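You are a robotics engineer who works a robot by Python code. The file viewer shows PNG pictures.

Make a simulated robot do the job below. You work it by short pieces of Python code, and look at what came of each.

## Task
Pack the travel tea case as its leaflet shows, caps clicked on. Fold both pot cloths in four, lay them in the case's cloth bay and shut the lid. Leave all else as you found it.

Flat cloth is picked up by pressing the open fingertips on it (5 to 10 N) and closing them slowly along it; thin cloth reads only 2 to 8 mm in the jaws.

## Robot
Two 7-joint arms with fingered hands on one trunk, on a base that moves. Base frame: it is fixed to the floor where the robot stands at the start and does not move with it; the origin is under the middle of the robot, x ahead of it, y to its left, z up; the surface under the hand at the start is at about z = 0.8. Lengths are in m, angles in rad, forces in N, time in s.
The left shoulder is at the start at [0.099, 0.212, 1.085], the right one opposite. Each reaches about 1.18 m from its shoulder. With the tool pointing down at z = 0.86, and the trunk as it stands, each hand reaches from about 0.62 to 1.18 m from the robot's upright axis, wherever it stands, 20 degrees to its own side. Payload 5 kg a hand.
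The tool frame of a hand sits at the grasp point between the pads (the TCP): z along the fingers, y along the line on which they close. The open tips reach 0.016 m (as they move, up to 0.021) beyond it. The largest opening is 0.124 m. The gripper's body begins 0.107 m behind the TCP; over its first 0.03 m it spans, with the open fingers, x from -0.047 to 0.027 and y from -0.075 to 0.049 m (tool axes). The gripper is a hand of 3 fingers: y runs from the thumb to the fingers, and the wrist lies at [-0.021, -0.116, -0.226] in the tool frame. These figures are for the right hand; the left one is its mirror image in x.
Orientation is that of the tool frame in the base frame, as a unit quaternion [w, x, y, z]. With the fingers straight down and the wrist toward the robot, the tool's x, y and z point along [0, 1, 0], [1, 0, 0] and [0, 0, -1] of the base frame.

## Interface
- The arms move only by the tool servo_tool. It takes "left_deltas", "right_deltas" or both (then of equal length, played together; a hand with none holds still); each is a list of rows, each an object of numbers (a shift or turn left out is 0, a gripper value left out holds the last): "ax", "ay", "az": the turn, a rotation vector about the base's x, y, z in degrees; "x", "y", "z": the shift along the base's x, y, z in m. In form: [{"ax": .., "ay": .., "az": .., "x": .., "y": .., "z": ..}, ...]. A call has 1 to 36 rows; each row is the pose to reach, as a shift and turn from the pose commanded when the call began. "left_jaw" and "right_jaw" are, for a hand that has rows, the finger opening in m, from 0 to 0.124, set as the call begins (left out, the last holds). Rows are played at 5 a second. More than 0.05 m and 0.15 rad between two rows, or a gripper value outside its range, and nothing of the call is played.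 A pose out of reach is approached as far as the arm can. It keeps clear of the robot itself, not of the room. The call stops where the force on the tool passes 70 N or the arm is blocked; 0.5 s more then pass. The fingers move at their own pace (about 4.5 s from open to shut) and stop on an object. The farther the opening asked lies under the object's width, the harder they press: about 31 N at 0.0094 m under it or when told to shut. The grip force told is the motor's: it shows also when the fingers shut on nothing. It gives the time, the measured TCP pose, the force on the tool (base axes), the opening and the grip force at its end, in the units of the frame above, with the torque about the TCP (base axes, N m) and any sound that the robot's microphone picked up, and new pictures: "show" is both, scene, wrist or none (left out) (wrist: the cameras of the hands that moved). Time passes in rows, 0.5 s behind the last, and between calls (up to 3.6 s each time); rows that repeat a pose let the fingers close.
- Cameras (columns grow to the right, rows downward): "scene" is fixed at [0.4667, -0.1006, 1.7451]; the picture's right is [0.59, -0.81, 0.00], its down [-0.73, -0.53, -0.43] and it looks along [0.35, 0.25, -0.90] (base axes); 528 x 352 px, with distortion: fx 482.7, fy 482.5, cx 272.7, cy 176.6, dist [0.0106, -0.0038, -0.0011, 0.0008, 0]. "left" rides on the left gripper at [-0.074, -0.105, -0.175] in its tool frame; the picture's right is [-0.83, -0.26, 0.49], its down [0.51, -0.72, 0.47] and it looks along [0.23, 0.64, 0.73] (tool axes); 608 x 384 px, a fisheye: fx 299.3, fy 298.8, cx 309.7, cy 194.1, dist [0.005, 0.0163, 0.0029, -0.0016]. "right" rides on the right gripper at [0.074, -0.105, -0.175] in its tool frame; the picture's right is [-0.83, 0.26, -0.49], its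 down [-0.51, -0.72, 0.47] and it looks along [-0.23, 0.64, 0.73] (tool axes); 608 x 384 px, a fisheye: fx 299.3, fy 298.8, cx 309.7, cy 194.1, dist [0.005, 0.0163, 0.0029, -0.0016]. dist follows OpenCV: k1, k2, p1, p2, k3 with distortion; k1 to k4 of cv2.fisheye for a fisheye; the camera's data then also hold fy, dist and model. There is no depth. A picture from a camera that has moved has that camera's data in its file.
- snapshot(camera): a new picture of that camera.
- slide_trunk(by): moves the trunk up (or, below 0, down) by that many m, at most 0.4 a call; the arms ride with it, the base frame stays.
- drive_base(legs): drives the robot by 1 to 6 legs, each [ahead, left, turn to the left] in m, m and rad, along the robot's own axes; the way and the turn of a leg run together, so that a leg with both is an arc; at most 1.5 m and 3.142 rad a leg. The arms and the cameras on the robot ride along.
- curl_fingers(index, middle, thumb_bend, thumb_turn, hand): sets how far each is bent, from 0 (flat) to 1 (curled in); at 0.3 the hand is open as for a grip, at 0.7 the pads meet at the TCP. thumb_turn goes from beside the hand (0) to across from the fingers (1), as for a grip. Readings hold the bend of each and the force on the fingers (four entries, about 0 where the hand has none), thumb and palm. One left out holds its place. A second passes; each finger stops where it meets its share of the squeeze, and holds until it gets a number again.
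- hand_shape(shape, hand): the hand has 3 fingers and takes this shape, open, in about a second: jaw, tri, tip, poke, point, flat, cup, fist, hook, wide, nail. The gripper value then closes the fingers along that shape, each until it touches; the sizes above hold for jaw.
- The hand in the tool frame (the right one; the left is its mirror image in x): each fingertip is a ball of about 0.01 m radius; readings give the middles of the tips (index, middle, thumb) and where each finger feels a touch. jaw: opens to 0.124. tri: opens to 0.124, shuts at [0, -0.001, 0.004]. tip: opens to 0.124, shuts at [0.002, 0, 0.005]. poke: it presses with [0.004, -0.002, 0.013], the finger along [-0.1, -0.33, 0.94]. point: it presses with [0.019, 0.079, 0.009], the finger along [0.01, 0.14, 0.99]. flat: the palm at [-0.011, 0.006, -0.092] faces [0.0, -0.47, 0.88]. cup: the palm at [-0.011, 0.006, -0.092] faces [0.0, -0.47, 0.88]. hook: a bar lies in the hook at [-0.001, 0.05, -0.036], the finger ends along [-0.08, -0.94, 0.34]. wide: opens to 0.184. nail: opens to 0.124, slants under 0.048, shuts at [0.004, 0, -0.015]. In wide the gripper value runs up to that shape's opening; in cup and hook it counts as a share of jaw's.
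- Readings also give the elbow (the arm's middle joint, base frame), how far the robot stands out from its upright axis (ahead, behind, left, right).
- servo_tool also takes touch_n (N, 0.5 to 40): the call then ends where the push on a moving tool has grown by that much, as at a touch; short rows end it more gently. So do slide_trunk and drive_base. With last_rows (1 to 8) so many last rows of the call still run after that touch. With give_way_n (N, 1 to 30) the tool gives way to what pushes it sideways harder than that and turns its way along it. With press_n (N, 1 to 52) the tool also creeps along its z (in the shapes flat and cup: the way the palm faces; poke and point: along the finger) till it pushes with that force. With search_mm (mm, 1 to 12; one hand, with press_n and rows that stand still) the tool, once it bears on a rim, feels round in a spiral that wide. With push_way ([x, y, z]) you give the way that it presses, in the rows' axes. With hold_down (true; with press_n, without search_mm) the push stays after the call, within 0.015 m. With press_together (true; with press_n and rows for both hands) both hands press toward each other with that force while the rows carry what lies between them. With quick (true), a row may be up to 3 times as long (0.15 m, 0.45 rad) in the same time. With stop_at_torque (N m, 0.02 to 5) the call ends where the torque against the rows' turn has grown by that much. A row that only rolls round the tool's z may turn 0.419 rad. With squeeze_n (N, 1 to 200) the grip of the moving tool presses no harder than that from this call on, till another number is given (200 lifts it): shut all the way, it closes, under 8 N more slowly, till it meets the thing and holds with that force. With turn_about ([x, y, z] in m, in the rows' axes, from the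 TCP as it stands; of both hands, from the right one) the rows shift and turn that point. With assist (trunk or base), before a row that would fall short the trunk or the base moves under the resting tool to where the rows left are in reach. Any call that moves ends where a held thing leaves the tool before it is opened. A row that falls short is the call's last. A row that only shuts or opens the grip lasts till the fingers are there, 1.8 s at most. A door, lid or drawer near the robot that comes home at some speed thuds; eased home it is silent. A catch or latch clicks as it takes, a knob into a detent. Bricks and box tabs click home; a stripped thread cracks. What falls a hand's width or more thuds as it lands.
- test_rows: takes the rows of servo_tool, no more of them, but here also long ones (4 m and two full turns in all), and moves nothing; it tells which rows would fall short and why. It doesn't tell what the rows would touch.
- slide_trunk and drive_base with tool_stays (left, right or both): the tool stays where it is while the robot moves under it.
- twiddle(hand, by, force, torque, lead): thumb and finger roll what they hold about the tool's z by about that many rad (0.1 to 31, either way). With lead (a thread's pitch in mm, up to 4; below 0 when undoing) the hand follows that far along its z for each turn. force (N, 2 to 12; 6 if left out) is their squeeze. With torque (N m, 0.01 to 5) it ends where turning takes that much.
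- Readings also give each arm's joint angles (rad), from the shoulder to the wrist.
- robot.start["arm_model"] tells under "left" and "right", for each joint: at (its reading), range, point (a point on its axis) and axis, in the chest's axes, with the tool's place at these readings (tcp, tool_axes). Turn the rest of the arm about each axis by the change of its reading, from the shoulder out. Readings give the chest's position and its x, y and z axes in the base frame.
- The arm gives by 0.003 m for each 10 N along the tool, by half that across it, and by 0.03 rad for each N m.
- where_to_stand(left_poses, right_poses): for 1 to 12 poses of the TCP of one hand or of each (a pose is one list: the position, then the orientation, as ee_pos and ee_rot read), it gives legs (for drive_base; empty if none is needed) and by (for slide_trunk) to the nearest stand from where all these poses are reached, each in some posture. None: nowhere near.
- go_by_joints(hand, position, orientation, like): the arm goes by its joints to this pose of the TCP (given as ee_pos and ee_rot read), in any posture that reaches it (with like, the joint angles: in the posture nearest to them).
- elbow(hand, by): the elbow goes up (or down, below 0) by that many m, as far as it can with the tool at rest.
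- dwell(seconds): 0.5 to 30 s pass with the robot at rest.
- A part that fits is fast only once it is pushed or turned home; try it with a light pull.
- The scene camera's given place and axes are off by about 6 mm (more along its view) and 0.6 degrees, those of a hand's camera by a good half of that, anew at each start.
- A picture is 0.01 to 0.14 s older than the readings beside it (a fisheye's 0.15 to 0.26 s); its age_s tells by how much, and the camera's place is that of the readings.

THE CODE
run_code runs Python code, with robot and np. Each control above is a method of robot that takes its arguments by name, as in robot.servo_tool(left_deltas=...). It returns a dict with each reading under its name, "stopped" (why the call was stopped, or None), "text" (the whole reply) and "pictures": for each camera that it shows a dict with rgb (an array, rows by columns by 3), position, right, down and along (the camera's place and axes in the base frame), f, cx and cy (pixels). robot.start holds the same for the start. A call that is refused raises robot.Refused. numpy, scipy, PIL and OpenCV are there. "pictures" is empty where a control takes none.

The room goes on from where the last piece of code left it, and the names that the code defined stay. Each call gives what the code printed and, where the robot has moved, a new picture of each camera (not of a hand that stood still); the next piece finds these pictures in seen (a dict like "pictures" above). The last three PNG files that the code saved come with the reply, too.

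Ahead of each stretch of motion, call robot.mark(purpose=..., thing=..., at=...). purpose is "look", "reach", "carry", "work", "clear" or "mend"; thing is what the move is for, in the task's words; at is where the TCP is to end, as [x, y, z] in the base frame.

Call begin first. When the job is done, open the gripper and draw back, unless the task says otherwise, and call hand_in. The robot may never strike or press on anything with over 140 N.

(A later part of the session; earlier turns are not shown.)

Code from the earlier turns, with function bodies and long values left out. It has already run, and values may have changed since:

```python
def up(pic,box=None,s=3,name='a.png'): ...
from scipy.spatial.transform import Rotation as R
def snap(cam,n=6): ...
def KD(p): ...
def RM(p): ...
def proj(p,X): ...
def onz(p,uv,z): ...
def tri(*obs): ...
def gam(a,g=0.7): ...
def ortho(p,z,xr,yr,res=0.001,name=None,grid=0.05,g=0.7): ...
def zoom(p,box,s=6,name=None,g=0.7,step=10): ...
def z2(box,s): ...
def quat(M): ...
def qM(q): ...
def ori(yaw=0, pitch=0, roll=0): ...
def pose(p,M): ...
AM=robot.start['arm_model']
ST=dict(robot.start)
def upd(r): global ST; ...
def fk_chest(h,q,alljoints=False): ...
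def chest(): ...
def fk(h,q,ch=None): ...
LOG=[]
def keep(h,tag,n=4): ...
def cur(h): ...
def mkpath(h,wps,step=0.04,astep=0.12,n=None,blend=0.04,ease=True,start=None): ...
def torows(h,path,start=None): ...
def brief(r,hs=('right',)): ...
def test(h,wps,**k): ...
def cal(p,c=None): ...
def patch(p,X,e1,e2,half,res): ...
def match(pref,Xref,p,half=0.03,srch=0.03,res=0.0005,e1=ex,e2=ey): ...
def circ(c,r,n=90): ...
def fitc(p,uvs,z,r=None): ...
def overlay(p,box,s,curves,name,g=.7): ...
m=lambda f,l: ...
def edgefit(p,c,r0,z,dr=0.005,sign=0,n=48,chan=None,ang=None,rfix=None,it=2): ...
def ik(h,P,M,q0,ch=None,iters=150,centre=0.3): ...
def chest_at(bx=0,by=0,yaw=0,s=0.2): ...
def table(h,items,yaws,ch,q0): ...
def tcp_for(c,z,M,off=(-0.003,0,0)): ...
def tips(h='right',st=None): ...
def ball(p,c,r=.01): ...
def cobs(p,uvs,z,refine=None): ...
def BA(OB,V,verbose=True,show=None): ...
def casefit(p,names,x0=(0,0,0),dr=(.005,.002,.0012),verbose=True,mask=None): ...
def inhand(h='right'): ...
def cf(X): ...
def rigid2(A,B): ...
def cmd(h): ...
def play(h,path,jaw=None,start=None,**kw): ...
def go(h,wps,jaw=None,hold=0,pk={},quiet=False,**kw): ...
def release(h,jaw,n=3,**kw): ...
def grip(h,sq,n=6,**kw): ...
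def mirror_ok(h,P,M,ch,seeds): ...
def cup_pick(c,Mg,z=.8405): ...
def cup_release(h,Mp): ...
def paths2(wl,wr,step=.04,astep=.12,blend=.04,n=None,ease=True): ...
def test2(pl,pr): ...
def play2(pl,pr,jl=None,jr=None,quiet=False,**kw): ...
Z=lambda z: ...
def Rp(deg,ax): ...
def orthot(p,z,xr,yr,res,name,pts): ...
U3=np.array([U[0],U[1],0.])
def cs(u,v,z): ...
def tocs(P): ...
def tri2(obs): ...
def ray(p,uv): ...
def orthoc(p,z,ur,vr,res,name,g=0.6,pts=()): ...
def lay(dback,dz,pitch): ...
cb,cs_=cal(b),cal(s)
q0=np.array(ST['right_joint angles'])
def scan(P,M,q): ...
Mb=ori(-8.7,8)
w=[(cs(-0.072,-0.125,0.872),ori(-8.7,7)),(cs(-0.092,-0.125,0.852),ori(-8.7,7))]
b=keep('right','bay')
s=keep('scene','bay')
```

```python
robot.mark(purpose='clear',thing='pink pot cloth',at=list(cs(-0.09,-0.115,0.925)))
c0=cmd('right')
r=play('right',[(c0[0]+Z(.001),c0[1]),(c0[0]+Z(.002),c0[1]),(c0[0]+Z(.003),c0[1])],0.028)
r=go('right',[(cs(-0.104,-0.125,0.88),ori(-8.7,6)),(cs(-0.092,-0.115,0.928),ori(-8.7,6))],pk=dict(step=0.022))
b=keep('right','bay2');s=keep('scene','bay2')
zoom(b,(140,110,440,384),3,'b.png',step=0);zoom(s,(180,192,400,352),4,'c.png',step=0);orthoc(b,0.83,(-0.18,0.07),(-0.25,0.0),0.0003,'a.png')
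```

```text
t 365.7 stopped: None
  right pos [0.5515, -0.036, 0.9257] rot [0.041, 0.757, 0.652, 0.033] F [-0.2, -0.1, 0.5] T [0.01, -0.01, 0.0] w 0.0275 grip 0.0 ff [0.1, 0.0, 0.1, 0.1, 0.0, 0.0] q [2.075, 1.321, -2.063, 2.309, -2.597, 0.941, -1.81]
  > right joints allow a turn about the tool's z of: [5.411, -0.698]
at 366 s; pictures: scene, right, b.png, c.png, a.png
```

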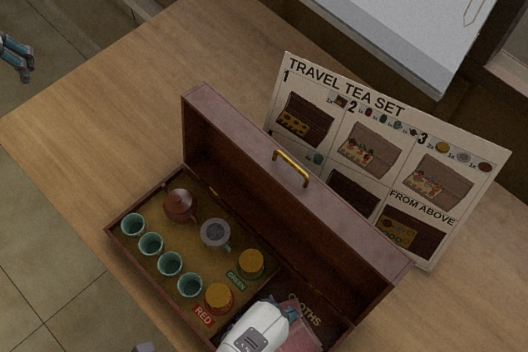

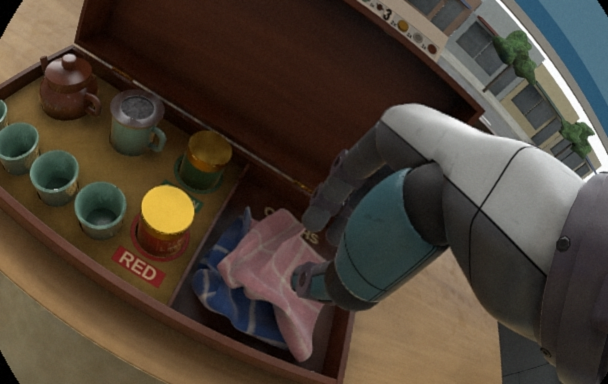

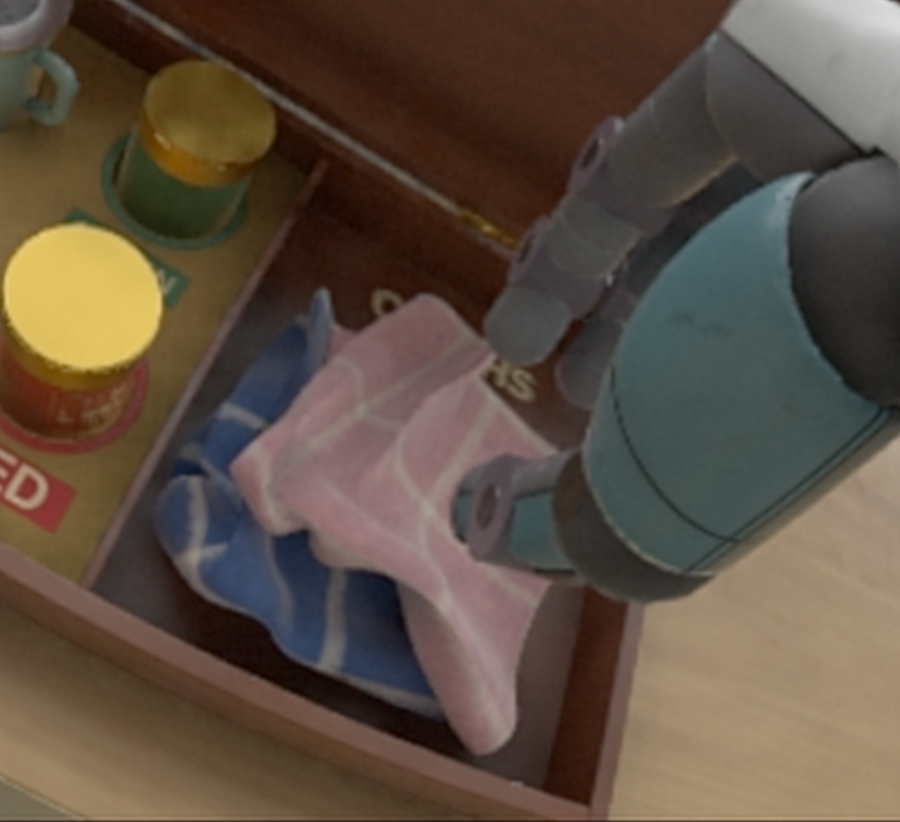

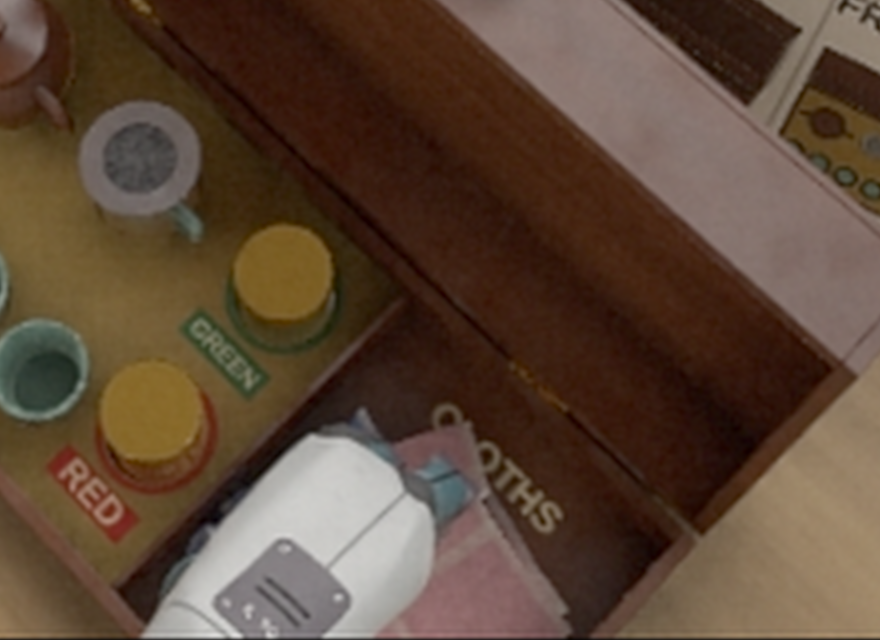

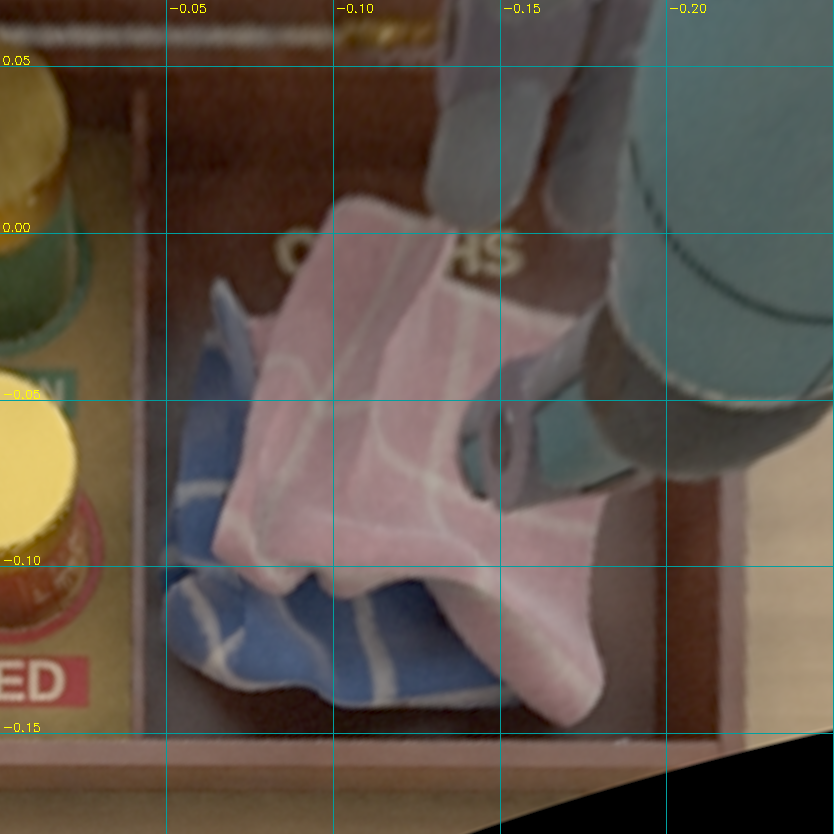

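```python
robot.mark(purpose='work',thing='pink pot cloth',at=list(cs(-0.107,-0.118,0.84)))
Mp=ori(-8.7,5)
path=mkpath('right',[(cs(-0.091,-0.118,0.877),Mp)],step=0.014,start=cmd('right'))
path2=mkpath('right',[(cs(-0.108,-0.118,0.838),Mp)],step=0.007,start=path[-1])
t=robot.test_rows(right_deltas=torows('right',path+path2,cmd('right')));print(t['text'][:300])
r=play('right',path,0.0,squeeze_n=8)
r=play('right',path2,touch_n=2.5);brief(r,('right',))
b=keep('right','pat');zoom(b,(140,110,440,384),3,'c.png',step=0);
robot.mark(purpose='clear',thing='pink pot cloth',at=list(cs(-0.09,-0.10,0.93)))
r=go('right',[(cs(-0.104,-0.118,0.875),Mp),(cs(-0.09,-0.10,0.935),Mp)],pk=dict(step=0.025))
b=keep('right','pat');s=keep('scene','pat');zoom(b,(140,110,440,384),3,'b.png',step=0);
orthoc(b,0.83,(-0.18,0.07),(-0.25,0.0),0.0003,'a.png')
```

```text
every row is in reach
right fingertips at the last pose, as now bent (base frame): [[0.56, -0.032, 0.833], [0.556, -0.056, 0.833], [0.511, -0.033, 0.83]]
t 369.7 stopped: None
  right pos [0.5351, -0.0365, 0.8364] rot [0.032, 0.757, 0.652, 0.029] F [0.0, -0.7, 0.3] T [0.1, 0.01, 0.05] w 0.0 grip 8.4 ff [0.0, 0.0, 0.1, 0.0, 0.0, 0.1] q [1.885, 1.283, -2.075, 2.241, -2.808, 0.876, -1.677]
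  > right joints allow a turn about the tool's z of: [5.411, -0.698]
t 371.7 stopped: None
  right pos [0.5553, -0.0217, 0.9324] rot [0.034, 0.757, 0.652, 0.026] F [0.1, -0.3, -0.2] T [0.06, -0.02, 0.02] w 0.0 grip 3.3 ff [0.0, 0.0, 0.0, 0.1, 0.0, 0.0] q [2.07, 1.286, -2.037, 2.313, -2.553, 0.979, -1.81]
  > right joints allow a turn about the tool's z of: [5.411, -0.698]
at 372 s; pictures: scene, right, c.png, b.png, a.png
```

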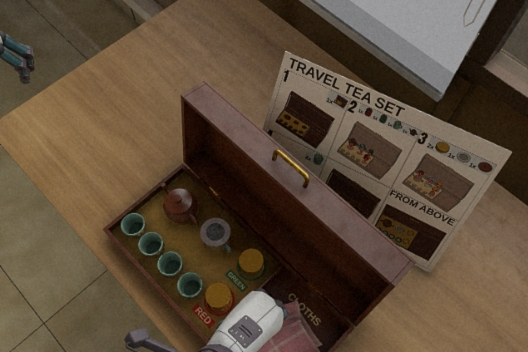

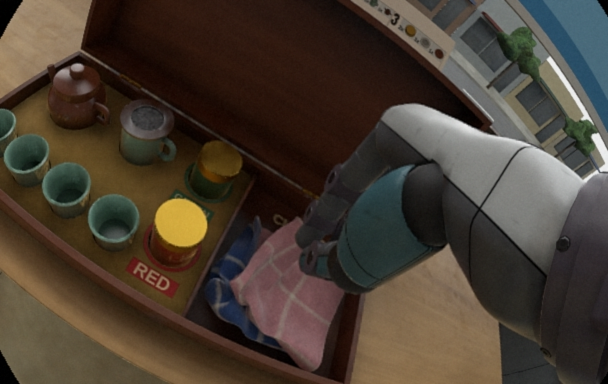

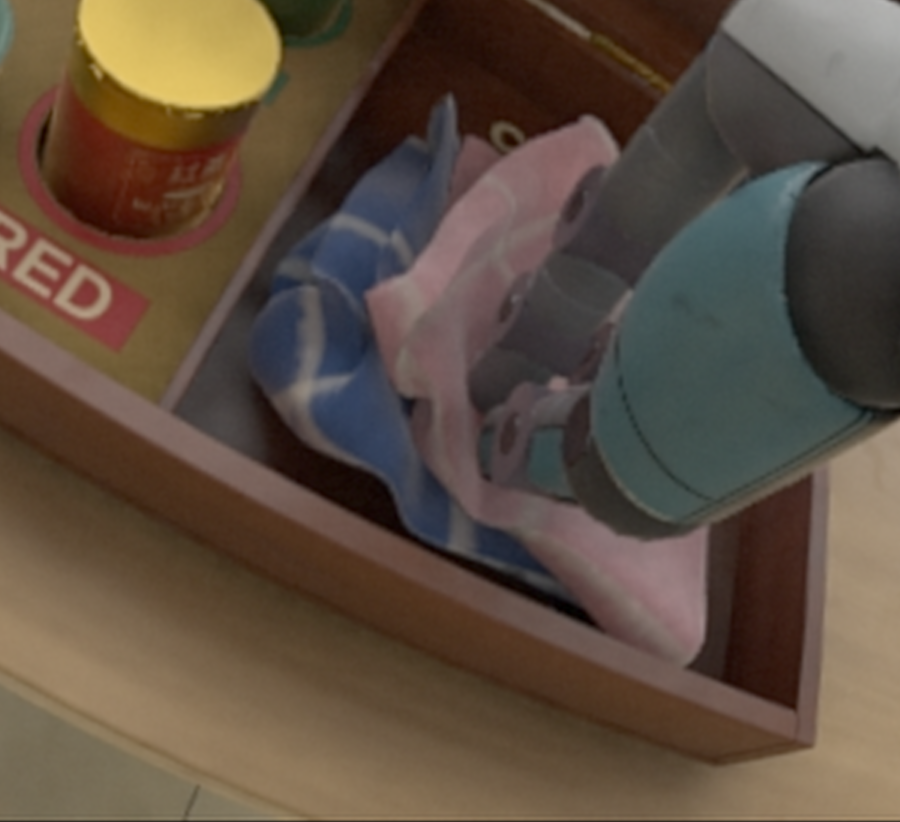

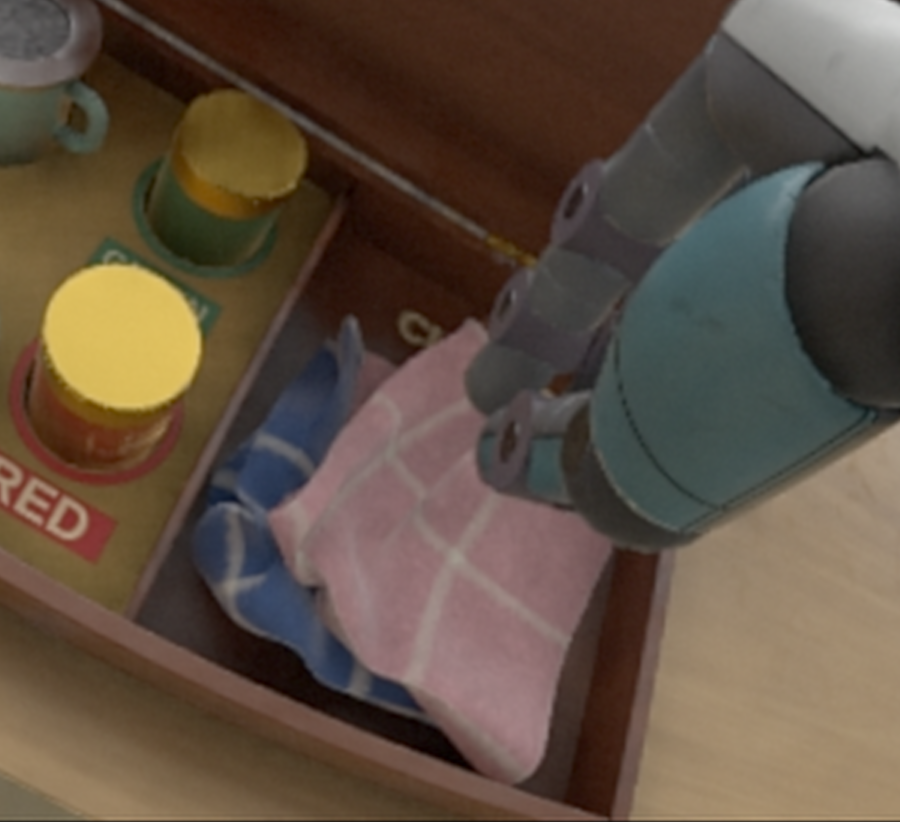

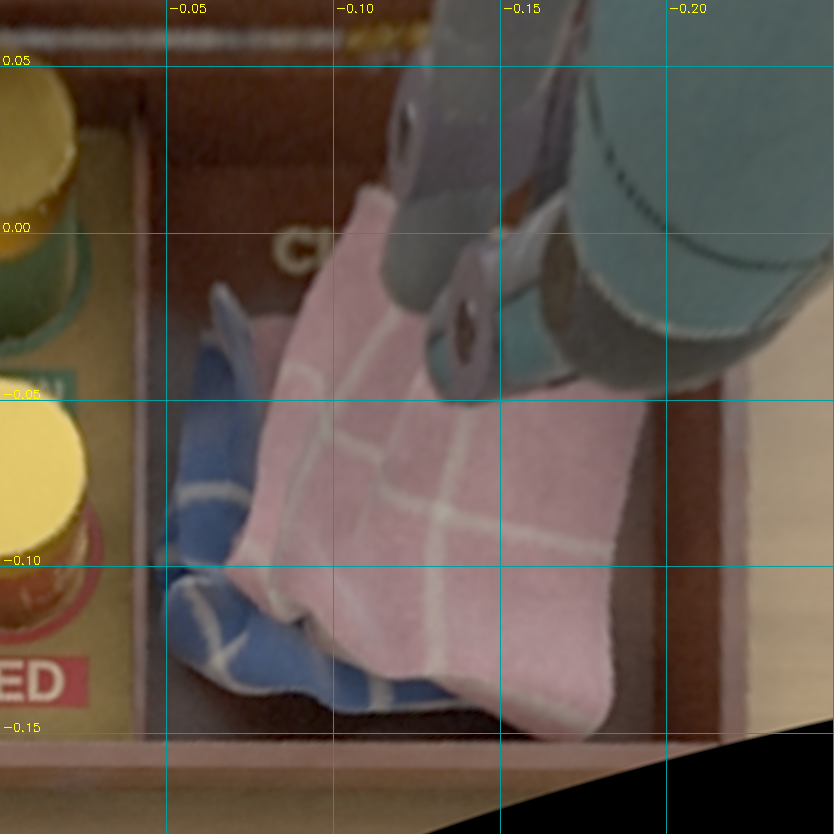

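```python
zoom(s,(255,130,330,200),12,'c.png',step=10)
print([(i,p['tag'],p['cam']) for i,p in enumerate(LOG)][-45:])
cand=[(i,p['tag'],p['cam'],proj(cal(p),cs(0.12,0.02,1.06))[0].round(0).tolist()) for i,p in enumerate(LOG) if p['cam']!='scene']
print([c for c in cand if 10<c[3][0]<598 and 10<c[3][1]<374][-15:])
zoom(s,(170,150,380,340),5,'a.png',step=10)
```

```text
[(107, 'bay', 'scene'), (108, 'bay', 'right'), (109, 'bay', 'scene'), (110, 'bay2', 'right'), (111, 'bay2', 'scene'), (112, 'pat', 'right'), (113, 'pat', 'right'), (114, 'pat', 'scene'), (115, 'pat', 'right'), (116, 'pat', 'right'), (117, 'pat', 'scene'), (118, 'pk', 'left'), (119, 'pk', 'right'), (120, 'pk', 'left'), (121, 'pk', 'right'), (122, 'pk', 'left'), (123, 'pk', 'right'), (124, 'pk', 'left'), (125, 'pk', 'right'), (126, 'pk', 'left'), (127, 'pk', 'right'), (128, 'pk', 'left'), (129, 'pk', 'right'), (130, 'pk', 'left'), (131, 'pk', 'right'), (132, 'pk', 'scene'), (133, 'lay3', 'left'), (134, 'lay3', 'right'), (135, 'lay3', 'scene'), (136, 'p2', 'right'), (137, 'p2', 'left'), (138, 'p2', 'right'), (139, 'p2', 'left'), (140, 'p2', 'right'), (141, 'bay', 'right'), (142, 'bay', 'scene'), (143, 'bay', 'right'), (144, 'bay', 'scene'), (145, 'bay', 'right'), (146, 'bay', 'scene'), (147, 'bay2', 'right'), (148, 'bay2', 'scene'), (149, 'pat', 'right'), (150, 'pat', 'right'), (151, 'pat', 'scene')]
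[(18, 'pitcher in', 'right', [544.0, 23.0]), (21, 'pot gripped', 'right', [231.0, 357.0]), (41, 'strainer over', 'right', [512.0, 54.0]), (42, 'strainer on', 'right', [528.0, 39.0]), (47, 'lid over', 'right', [568.0, 152.0]), (48, 'lid on', 'right', [581.0, 140.0]), (51, 'cup over c4', 'right', [502.0, 14.0]), (55, 'cup over c3', 'right', [529.0, 44.0]), (56, 'cup in c3', 'right', [544.0, 31.0]), (59, 'cup over c2', 'right', [530.0, 49.0]), (60, 'cup in c2', 'right', [545.0, 37.0]), (61, 'after c2', 'right', [532.0, 46.0]), (91, 'lay1', 'right', [588.0, 219.0]), (93, 'lay2', 'right', [543.0, 193.0]), (131, 'pk', 'right', [546.0, 183.0])]
at 372 s; pictures: c.png, a.png
```

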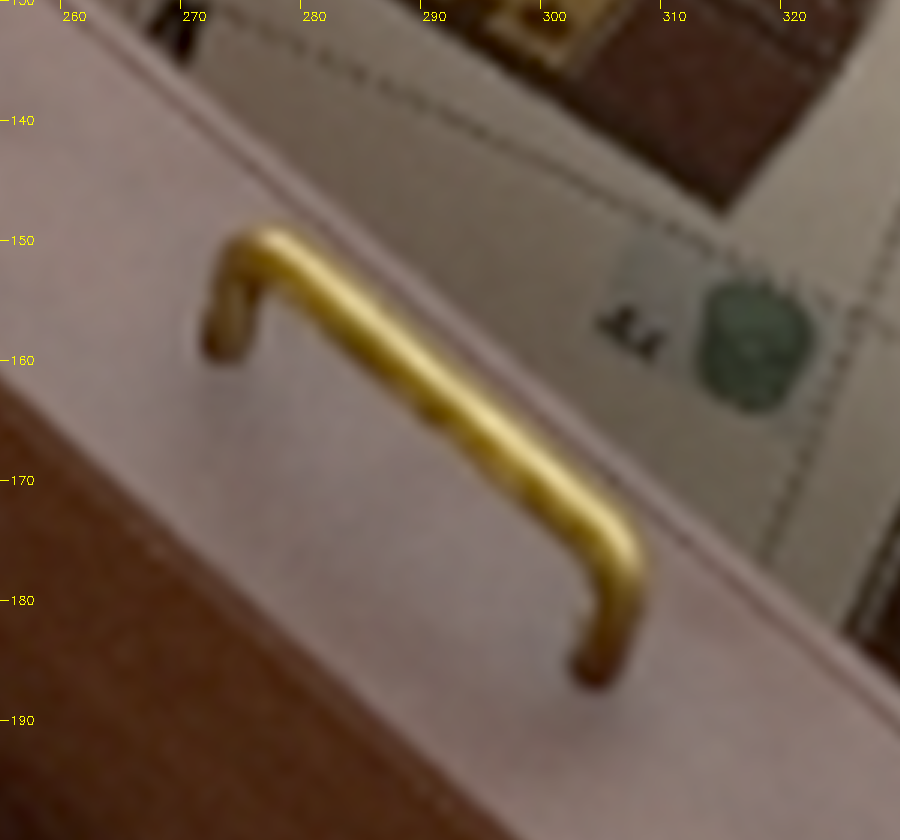

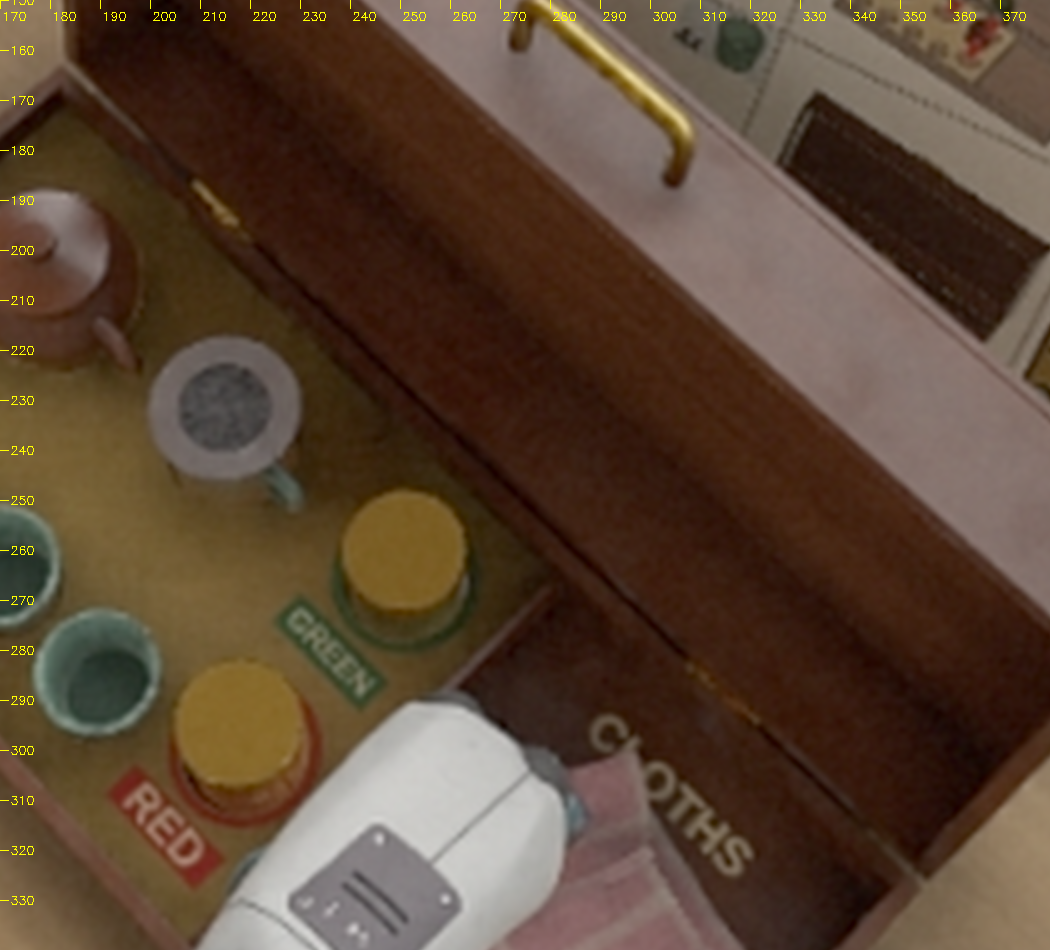

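```python
cs_=cal(s)
fL=onz(cs_,(273.8,158.5),1.041);fR=onz(cs_,(304.6,185.3),1.041);print(tocs(fL),tocs(fR))
th0=np.radians(101);nrm=-np.cos(th0)*U3+np.sin(th0)*Z(1)
for h in (0.02,0.025,0.03,0.035):
    print(h,proj(cs_,fL+h*nrm).round(1),proj(cs_,fR+h*nrm).round(1))
HG=np.array([0.050,0.840])
def barpos(th,rad=0.238,off=0.029,v=0.02):
    t=np.radians(th);d=np.array([-np.cos(t),np.sin(t)]);o=np.array([np.sin(t),np.cos(t)])
    q=HG+rad*d+off*o;return cs(q[0],v,q[1])
print(tocs(barpos(101)),tocs(barpos(0)))
q0=np.array(ST['right_joint angles'])
def arcscan(h,q0,p0,p1,yaw=-8.66,roll=0,ch=None,v=0.02):
    q=q0.copy();out=[]
    for th in (101,80,60,40,20,0):
        pit=p0+(p1-p0)*(101-th)/101
        q,e_,mg=ik(h,barpos(th,v=v),ori(yaw,pit,roll),q,ch,150)
        el=fk(h,q,ch)[2][3]
        out.append('%d:%s m%.2f/%d'%(th,'OK' if e_<.003 else 'no%.3f'%e_,mg.min(),mg.argmin()+1))
    print(h,p0,p1,roll,' '.join(out),q.round(2),el.round(2))
for p0,p1 in [(10,45),(10,60),(10,75),(0,90)]:
    arcscan('right',q0,p0,p1)
for p0,p1 in [(10,45),(10,60),(10,75),(0,90)]:
    arcscan('left',np.array(ST['left_joint angles']),p0,p1)
```

```text
[0.1158 0.0569 1.041 ] [ 0.1157 -0.013   1.041 ]
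0.02 [[275.5 151.4]] [[307.1 178.6]]
0.025 [[276.  149.6]] [[307.7 176.9]]
0.03 [[276.5 147.7]] [[308.3 175.1]]
0.035 [[276.9 145.9]] [[309.  173.3]]
[0.1239 0.02   1.0681] [-0.188  0.02   0.869]
right 10 45 0 101:OK m0.59/5 80:OK m0.31/4 60:OK m0.07/5 40:no0.132 m0.00/4 20:no0.134 m0.00/3 0:no0.310 m0.00/3 [ 2.2  -0.2  -2.57  2.51 -2.86  2.01  0.18] [0.52 0.18 1.36]
right 10 60 0 101:OK m0.59/5 80:OK m0.26/5 60:no0.042 m0.00/5 40:no0.147 m0.00/3 20:no0.289 m0.00/3 0:no0.401 m0.00/2 [ 2.08 -0.4  -2.57  2.51 -2.64  2.01  0.52] [0.51 0.27 1.3 ]
right 10 75 0 101:OK m0.59/5 80:OK m0.18/5 60:no0.109 m0.00/5 40:no0.190 m0.00/3 20:no0.365 m0.00/2 0:no0.412 m0.00/2 [ 1.96 -0.4  -2.57  2.35 -2.19  2.01  0.81] [0.51 0.27 1.25]
right 0 90 0 101:OK m0.67/3 80:OK m0.30/4 60:no0.111 m0.00/5 40:no0.254 m0.00/3 20:no0.375 m0.00/2 0:no0.464 m0.00/2 [ 1.82 -0.4  -2.57  2.09 -1.8   2.01  0.98] [0.5  0.27 1.19]
left 10 45 0 101:no0.260 m0.00/2 80:no0.239 m0.00/2 60:no0.260 m0.00/2 40:no0.290 m0.00/1 20:no0.308 m0.00/1 0:no0.370 m0.00/1 [-1.15  2.57  1.04  2.32 -0.27 -2.01  2.  ] [0.59 0.72 1.27]
left 10 60 0 101:no0.260 m0.00/2 80:no0.242 m0.00/2 60:no0.274 m0.00/2 40:no0.282 m0.00/1 20:no0.332 m0.00/1 0:no0.861 m0.00/1 [-1.15  2.57  1.25  2.11 -2.08 -2.01 -0.13] [0.59 0.72 1.28]
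left 10 75 0 101:no0.260 m0.00/2 80:no0.246 m0.00/2 60:no0.284 m0.00/1 40:no0.280 m0.00/1 20:no0.688 m0.00/1 0:no0.670 m0.00/1 [-1.15  2.57  1.1   2.19 -1.75 -2.01  0.6 ] [0.59 0.72 1.27]
left 0 90 0 101:no0.266 m0.00/2 80:no0.240 m0.00/2 60:no0.284 m0.00/1 40:no0.294 m0.00/1 20:no0.576 m0.00/1 0:no0.611 m0.00/1 [-1.15  2.57  1.02  2.08 -1.79 -2.01  0.81] [0.59 0.72 1.27]
at 372 s; pictures: none, as the robot has not moved
```

```python
def barpos(th,rad=0.233,off=0.026,v=0.022):
    t=np.radians(th);d=np.array([-np.cos(t),np.sin(t)]);o=np.array([np.sin(t),np.cos(t)])
    q=HG+rad*d+off*o;return cs(q[0],v,q[1])
print(ST['stands out'],ST['robot x, y, heading'],ST['trunk travel left (down, up)'])
def Mlid(pit,skew=0): return ori(-8.66,pit)@R.from_euler('y',skew,degrees=True).as_matrix()
def arcscan(h,q0,p0,p1,skew=0,ch=None,pr=True):
    q=np.array(q0,float);out=[];ok=True;mm=9
    for th in (101,90,80,70,60,50,40,30,20,10,0):
        pit=p0+(p1-p0)*(101-th)/101
        q,e_,mg=ik(h,barpos(th),Mlid(pit,skew),q,ch,60 if th<101 else 200)
        if th==101:qs=q.copy()
        ok&=e_<.003;mm=min(mm,mg.min())
        out.append('%s'%('%.2f/%d'%(mg.min(),mg.argmin()+1) if e_<.003 else '--'))
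    if pr:print(h,p0,p1,skew,' '.join(out),qs.round(1),q.round(1),fk(h,q,ch)[2][3].round(2))
    return ok,mm
qa=np.array(ST['right_joint angles']);qb=np.array([0.3,0.7,0.0,2.2,0.3,-1.0,0.3])
print(Mlid(60,30)[:,2])
for sk in (-30,0,30):
    for q in (qa,qb): arcscan('right',q,10,60,sk)
for bx,by in [(-0.15,0.42),(-0.27,0.44),(-0.2,0.3),(-0.3,0.3)]:
    print(bx,by)
    ch=chest_at(bx,by,-11.9,0.2)
    for q in (qa,qb): arcscan('right',q,10,60,0,ch)
```

```text
[0.65, 0.26, 0.77, 0.75] [0.0318, 0.3791, -0.208] [-0.474, 0.09]
[ 0.81673478  0.38137161 -0.4330127 ]
right 10 60 -30 0.46/5 0.37/5 0.33/5 0.22/4 0.12/4 0.05/4 -- -- -- -- -- [ 2.2  0.6 -2.   1.9 -2.4  1.5 -1.9] [ 2.1 -0.4 -2.6  2.3 -2.1  2.   0.3] [0.51 0.27 1.29]
right 10 60 -30 0.27/6 0.30/6 0.33/6 0.22/4 0.12/4 0.05/4 0.02/4 0.03/4 0.09/4 0.18/4 0.29/4 [ 1.   0.  -0.3  1.9 -0.4 -1.7 -0.1] [-0.   0.3 -0.5  2.2 -1.7 -1.   1.3] [-0.14  0.06  0.85]
right 10 60 0 0.58/5 0.41/5 0.25/5 0.07/5 -- -- -- -- -- -- -- [ 2.2  0.8 -1.9  1.9 -2.3  1.  -1.8] [ 2.1 -0.4 -2.6  2.5 -2.7  2.   0.5] [0.51 0.27 1.3 ]
right 10 60 0 0.35/6 0.37/6 0.28/4 0.16/4 0.05/4 -- -- -- 0.00/4 0.10/4 0.22/4 [ 1.1  0.4 -0.4  1.9  0.3 -1.7  0.4] [-0.2 -0.  -0.   2.3 -1.1  0.1  1.1] [-0.2   0.23  0.88]
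right 10 60 30 0.65/4 0.49/4 0.31/5 0.17/5 0.16/4 0.09/4 0.07/4 0.08/4 0.13/4 0.17/7 0.13/7 [ 2.1  1.  -1.9  1.9 -2.1  0.5 -1.8] [-0.1  0.6 -0.2  2.2 -2.7 -0.3 -2.9] [-0.18 -0.08  0.93]
right 10 60 30 0.63/6 0.49/4 0.36/4 0.25/4 0.16/4 0.09/4 0.07/4 0.08/4 0.13/4 0.22/4 0.34/4 [ 1.   0.4 -0.2  1.9  0.8 -1.4  0.5] [-0.1  0.7 -0.2  2.2  0.8  0.3 -0. ] [-0.16 -0.12  0.96]
-0.15 0.42
right 10 60 0 0.67/3 0.59/5 0.39/5 0.19/5 -- -- -- -- -- -- -- [ 2.1  0.6 -1.9  1.3 -2.   0.8 -2.2] [ 2.2 -0.  -2.6  2.2 -2.9  2.   0. ] [0.33 0.13 1.37]
right 10 60 0 0.64/6 0.63/6 0.64/6 0.63/4 0.50/4 0.40/4 0.33/4 0.31/4 0.32/4 0.38/4 0.48/4 [ 1.4  0.2 -0.4  1.3  0.3 -1.4  0.3] [ 0.2  0.1 -0.1  2.  -0.7 -0.2  0.8] [-0.21  0.15  0.81]
-0.27 0.44
right 10 60 0 0.36/7 0.62/3 0.57/5 0.30/5 0.06/5 -- -- -- -- -- -- [ 2.   0.3 -1.8  0.7 -1.7  0.7 -2.6] [ 2.2  0.1 -2.6  1.9 -2.9  1.7 -0.2] [0.2  0.07 1.35]
right 10 60 0 0.50/2 0.59/2 0.65/2 0.69/2 0.73/2 0.73/4 0.65/4 0.60/4 0.60/4 0.64/4 0.52/2 [ 1.7  0.1 -0.4  0.7  0.3 -1.1  0.1] [ 0.5  0.1 -0.1  1.8 -0.6 -0.2  0.7] [-0.21  0.16  0.81]
-0.2 0.3
right 10 60 0 0.72/3 0.59/5 0.40/5 0.23/5 0.07/5 -- -- -- -- -- -- [ 2.1  0.3 -1.8  1.2 -2.1  0.9 -2.1] [ 2.2 -0.1 -2.6  2.  -2.9  1.9 -0.2] [0.29 0.05 1.34]
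right 10 60 0 0.45/2 0.51/2 0.55/2 0.59/2 0.62/4 0.51/4 0.44/4 0.41/4 0.42/4 0.48/4 0.55/2 [ 1.5  0.1 -0.5  1.2  0.2 -1.3  0.4] [ 0.3  0.1 -0.4  1.9 -1.2 -0.4  1.2] [-0.2   0.03  0.8 ]
-0.3 0.3
right 10 60 0 0.44/2 0.63/2 0.55/5 0.32/5 0.13/5 -- -- -- -- -- -- [ 2.   0.  -1.8  0.5 -1.8  0.8 -2.6] [ 2.1 -0.1 -2.6  1.8 -2.9  1.7 -0.3] [0.19 0.03 1.33]
right 10 60 0 0.33/2 0.45/2 0.52/2 0.57/2 0.62/2 0.65/2 0.68/2 0.66/4 0.66/4 0.65/2 0.58/2 [ 1.8 -0.1 -0.6  0.5  0.3 -1.   0.3] [ 0.6  0.2 -0.5  1.7 -1.2 -0.5  1.4] [-0.19 -0.01  0.82]
at 372 s; pictures: none, as the robot has not moved
```

```python
hd=np.array([np.cos(-0.208),np.sin(-0.208),0]);lf=np.array([-hd[1],hd[0],0])
def arc(p0,p1,skew,ths=None,sh=np.zeros(3)):
    ths=np.linspace(101,0,21) if ths is None else ths
    return [(barpos(t)+sh,Mlid(p0+(p1-p0)*(101-t)/101,skew)) for t in ths]
for d,dl in [(0,0),(0.12,0),(0.2,0),(0.28,0)]:
    for sk in (0,15,25,35):
        sh=d*hd-dl*lf
        A=arc(0,70,sk,sh=sh)
        pre=[(cs(-0.05,-0.03,1.1)+sh,Mlid(5,sk*.7)),(A[0][0]+Z(0.04),A[0][1])]
        t=robot.test_rows(right_deltas=torows('right',pre+A,cmd('right')))
        print(d,sk,t['text'].split('\nright fingertips')[0][:330].replace('\n',' | '))
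```

```text
0 0 right hand would fall short: row 11, 12, 13, 14, 15, 16, 17, 18, 19, 20, 21, 22, 23 (row 11: joint 5 at its end (1 is at the shoulder); short by 0.007 m and 0.017 rad; another posture of the arm reaches the last pose; with assist the robot looks for a place from which the rows are in reach)
0 15 right hand would fall short: row 14, 15, 16, 21, 22, 23 (row 14: joint 4, 5 at its end (1 is at the shoulder); short by 0.007 m and 0.017 rad; another posture of the arm reaches the last pose; with assist the robot looks for a place from which the rows are in reach)
0 25 every row is in reach
0 35 every row is in reach
0.12 0 right hand would fall short: row 12, 13, 14, 15, 16, 17, 18, 19, 20, 21, 22, 23 (row 12: joint 5 at its end (1 is at the shoulder); short by 0.016 m and 0.052 rad; another posture of the arm reaches the last pose; with assist the robot looks for a place from which the rows are in reach)
0.12 15 right hand would fall short: row 23 (row 23: joint 5, 7 at its end (1 is at the shoulder); short by 0.021 m and 0.07 rad; another posture of the arm reaches the last pose; with assist the robot looks for a place from which the rows are in reach)
0.12 25 every row is in reach
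0.12 35 every row is in reach
0.2 0 right hand would fall short: row 12, 13, 14, 15, 16, 17, 18, 19, 20, 21, 22, 23 (row 12: joint 5 at its end (1 is at the shoulder); short by 0.009 m and 0.035 rad; another posture of the arm reaches the last pose; with assist the robot looks for a place from which the rows are in reach)
0.2 15 every row is in reach
0.2 25 every row is in reach
0.2 35 every row is in reach
0.28 0 right hand would fall short: row 13, 14, 15, 16, 17, 18, 19, 20, 21, 22, 23 (row 13: joint 5 at its end (1 is at the shoulder); short by 0.021 m and 0.07 rad; another posture of the arm reaches the last pose; with assist the robot looks for a place from which the rows are in reach)
0.28 15 every row is in reach
0.28 25 every row is in reach
0.28 35 right hand would fall short: row 2, 3 (row 2: joint 7 at its end (1 is at the shoulder); short by 0.009 m and 0.017 rad; another posture of the arm reaches the last pose; with assist the robot looks for a place from which the rows are in reach)
at 372 s; pictures: scene
```

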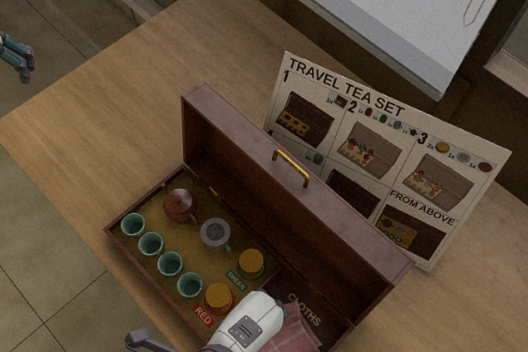

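```python
SK=25
A=arc(-3,75,SK)
Mg=A[0][1];Pg=A[0][0]
w=[(cs(-0.05,-0.06,1.07),Mlid(4,12)),(cs(0.05,-0.01,1.125),Mlid(0,22)),(Pg-0.05*Mg[:,2],Mg)]
path=mkpath('right',w,step=0.036,blend=0.06,start=cmd('right'))
t=robot.test_rows(right_deltas=torows('right',path+A,cmd('right')));print(len(path),t['text'][:400])
for p_,m_ in path: print(tocs(p_))
```

```text
12 every row is in reach
right fingertips at the last pose, as now bent (base frame): [[0.486, 0.123, 0.87], [0.491, 0.099, 0.866], [0.483, 0.113, 0.855]]
[-0.0859 -0.0959  0.9487]
[-0.0769 -0.0869  0.9793]
[-0.0678 -0.0778  1.0098]
[-0.0571 -0.0684  1.0388]
[-0.0416 -0.0578  1.0634]
[-0.0212 -0.046   1.0837]
[ 0.0043 -0.0329  1.0999]
[ 0.0354 -0.019   1.1133]
[ 0.0638 -0.0094  1.1187]
[ 0.0904 -0.0039  1.1161]
[ 1.1280e-01 -6.0000e-04  1.1111e+00]
[1.224e-01 9.000e-04 1.109e+00]
at 372 s; pictures: scene
```

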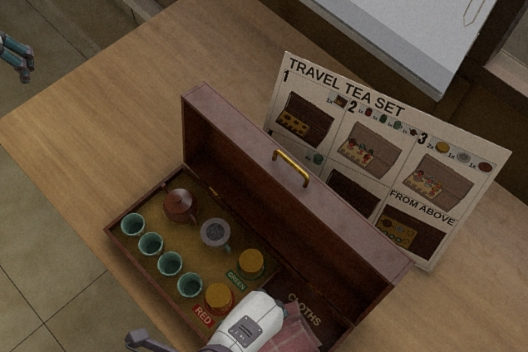

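```python
b0=b
robot.mark(purpose='reach',thing='case lid',at=list(Pg))
r=play('right',path[:3],0.032);brief(r,('right',))
b=keep('right','chk');s=keep('scene','chk')
zoom(b,(160,200,400,384),4,'b.png',step=20,g=0.55);zoom(b0,(200,250,400,384),5,'a.png',step=20,g=0.55)
```

```text
t 372.8 stopped: None
  right pos [0.5806, -0.0025, 1.0083] rot [-0.006, 0.755, 0.652, 0.065] F [0.1, -0.4, 0.0] T [0.08, 0.0, 0.04] w 0.0333 grip 0.0 ff [0.0, 0.1, 0.0, 0.0, 0.1, 0.0] q [2.155, 1.29, -1.934, 2.295, -2.295, 0.956, -1.902]
  > right joints allow a turn about the tool's z of: [5.411, -0.524]
at 373 s; pictures: scene, right, b.png, a.png
```

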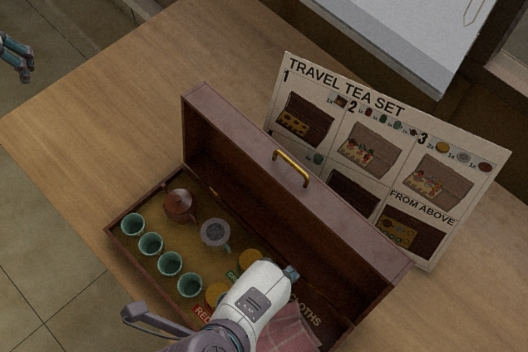

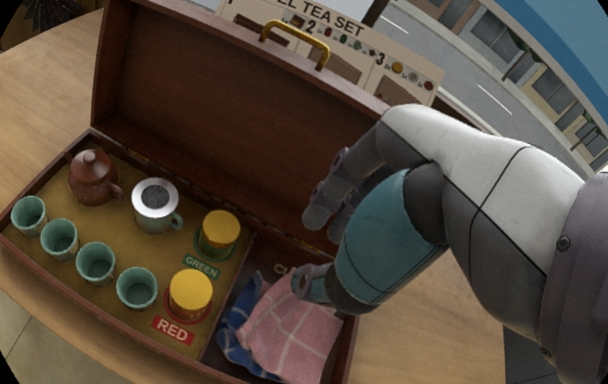

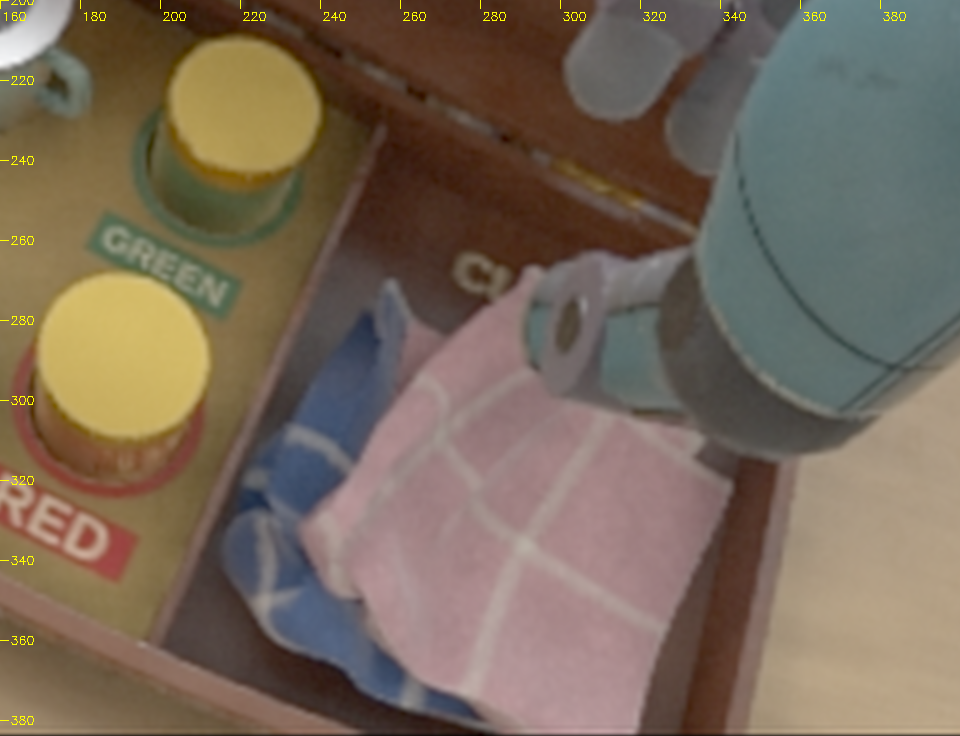

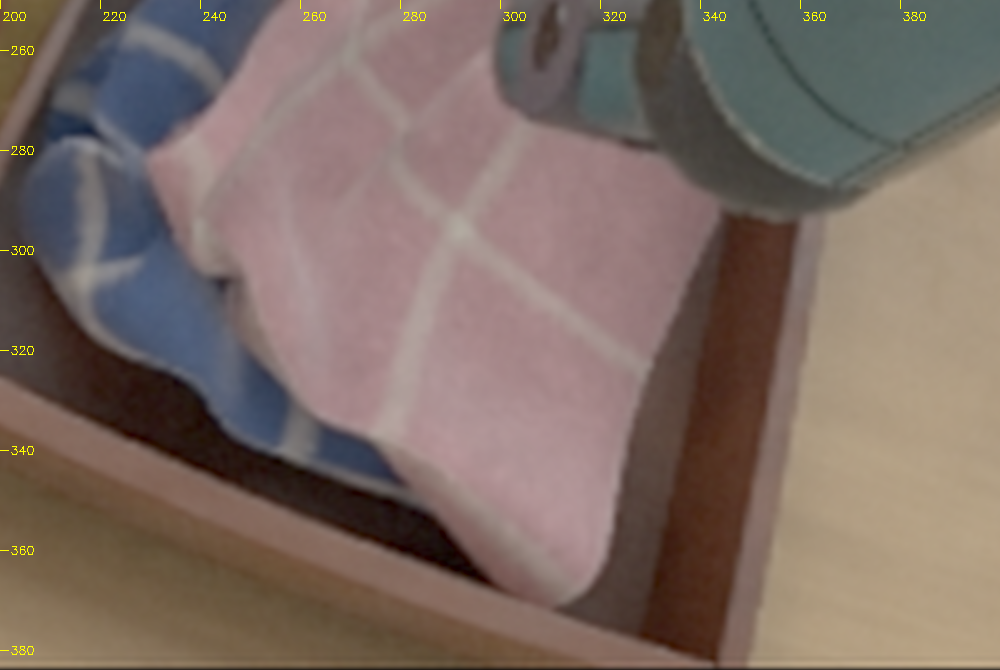

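```python
cb0,cb,cs_=cal(b0),cal(b),cal(s)
for u0,u1 in [((277,337),(278,374)),((291.5,296),(291,336.5)),((328.5,323.5),(325,357)),((229.5,282),(235.5,332.5))]:
    X,er=tri((cb0,u0),(cb,u1));print(tocs(X),er)
for z in (0.825,0.835,0.845,0.855): print(z,tocs(onz(cb0,(311,371),z)),tocs(onz(cb0,(300,366),z)))
zoom(b,(245,5,345,85),9,'b.png',step=10)
zoom(LOG[149],(260,270,420,384),6,'a.png',step=20,g=0.55)
zoom(s,(220,270,380,352),6,'c.png',step=20,g=0.55);
```

```text
[-0.1308 -0.1317  0.8278] [[0.4, 0.5], [-0.4, -0.4]]
[-0.0752 -0.1391  0.8124] [[-0.1, -0.1], [0.1, 0.1]]
[-0.0847 -0.1953  0.8075] [[-0.2, -0.2], [0.2, 0.2]]
[-0.1057 -0.0661  0.8407] [[0.2, 0.2], [-0.2, -0.1]]
0.825 [-0.1501 -0.1779  0.825 ] [-0.149  -0.1645  0.825 ]
0.835 [-0.1525 -0.1723  0.835 ] [-0.1514 -0.1593  0.835 ]
0.845 [-0.1548 -0.1666  0.845 ] [-0.1538 -0.1542  0.845 ]
0.855 [-0.1572 -0.1609  0.855 ] [-0.1562 -0.149   0.855 ]
at 373 s; pictures: b.png, a.png, c.png
```

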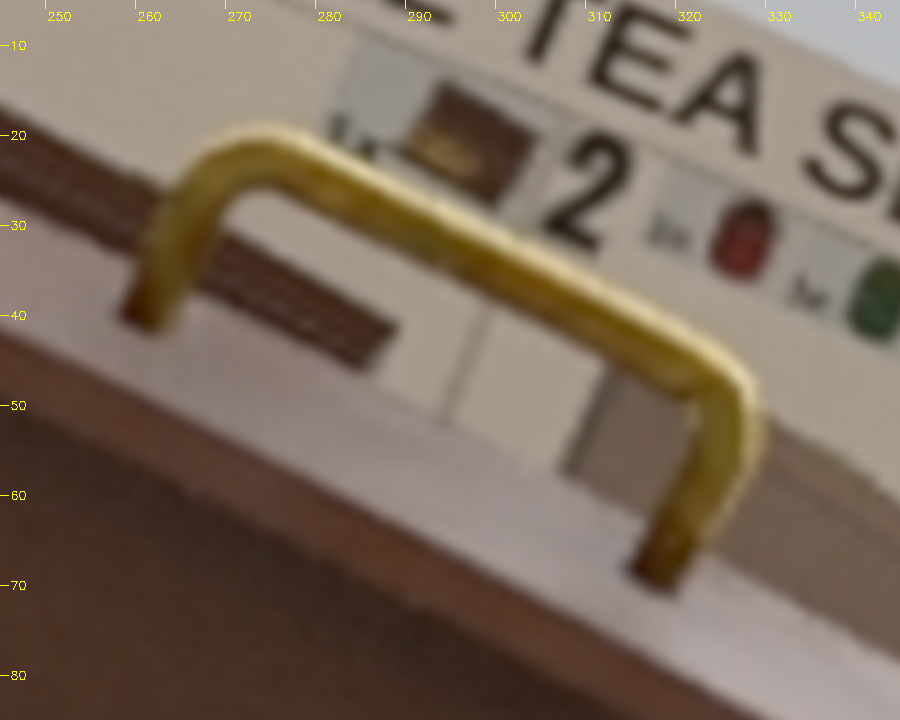

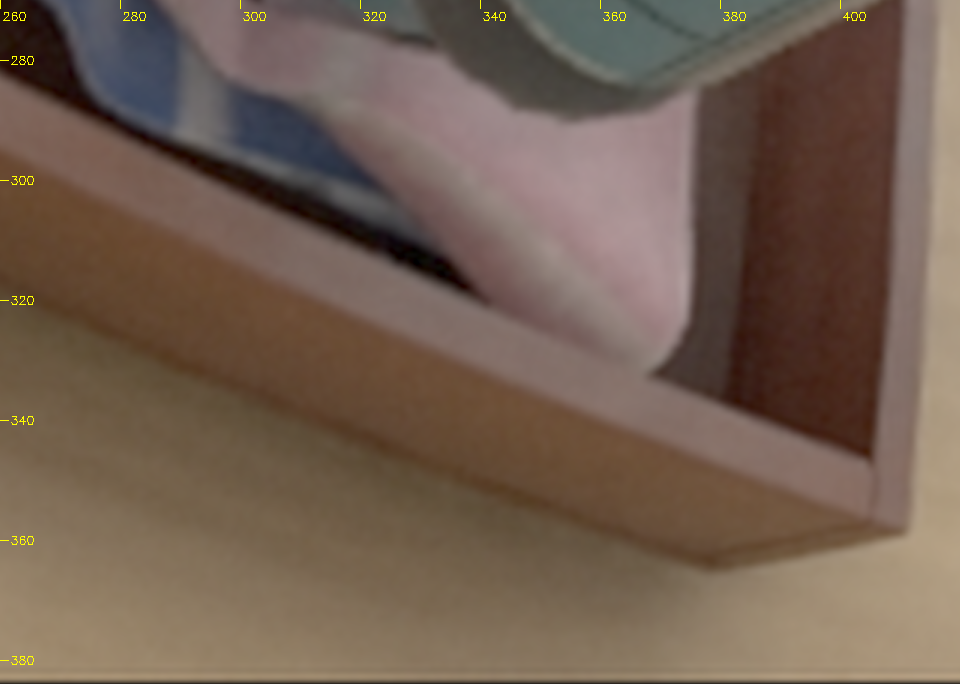

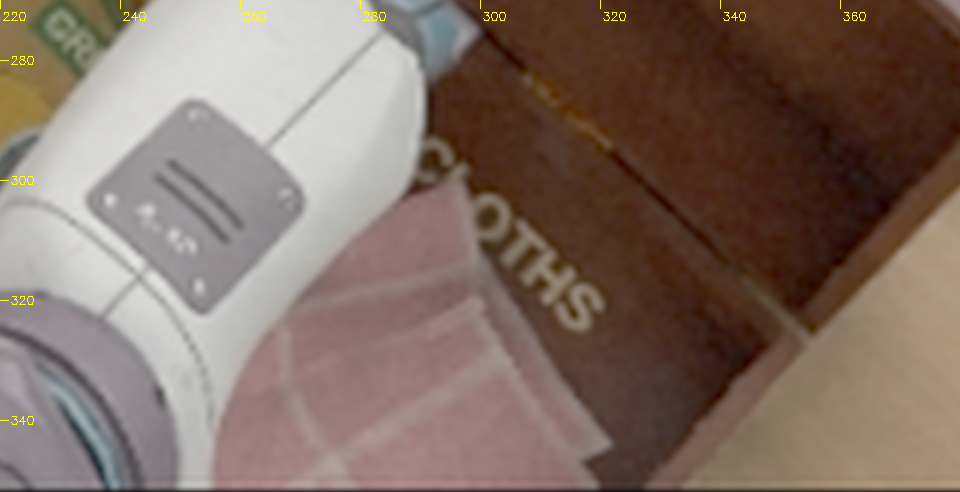

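```python
for u0,u1 in [((261.2,40.3),(273.8,158.5)),((318.3,68.8),(304.6,185.3)),((298,33.8),(291.5,163))]:
    X,er=tri((cb,u0),(cs_,u1));print(tocs(X),er)
for u0,u1 in [((299,241),(307.5,282.5)),((319.5,251),(321.5,294.5))]:
    X,er=tri((cb,u0),(cs_,u1));print('hinge',tocs(X),er)
print(tocs(Pg))
```

```text
[0.1147 0.0568 1.0436] [[0.6, 0.5], [-0.4, -0.3]]
[ 0.1143 -0.0134  1.0447] [[0.3, 0.3], [-0.2, -0.3]]
[0.1196 0.023  1.0677] [[1.0, 0.9], [-0.7, -0.7]]
hinge [ 0.0472 -0.1015  0.8426] [[0.2, 0.3], [-0.0, -0.3]]
hinge [ 0.0497 -0.1355  0.8394] [[0.1, 0.2], [-0.0, -0.2]]
[0.12   0.022  1.0638]
at 373 s; pictures: none, as the robot has not moved
```

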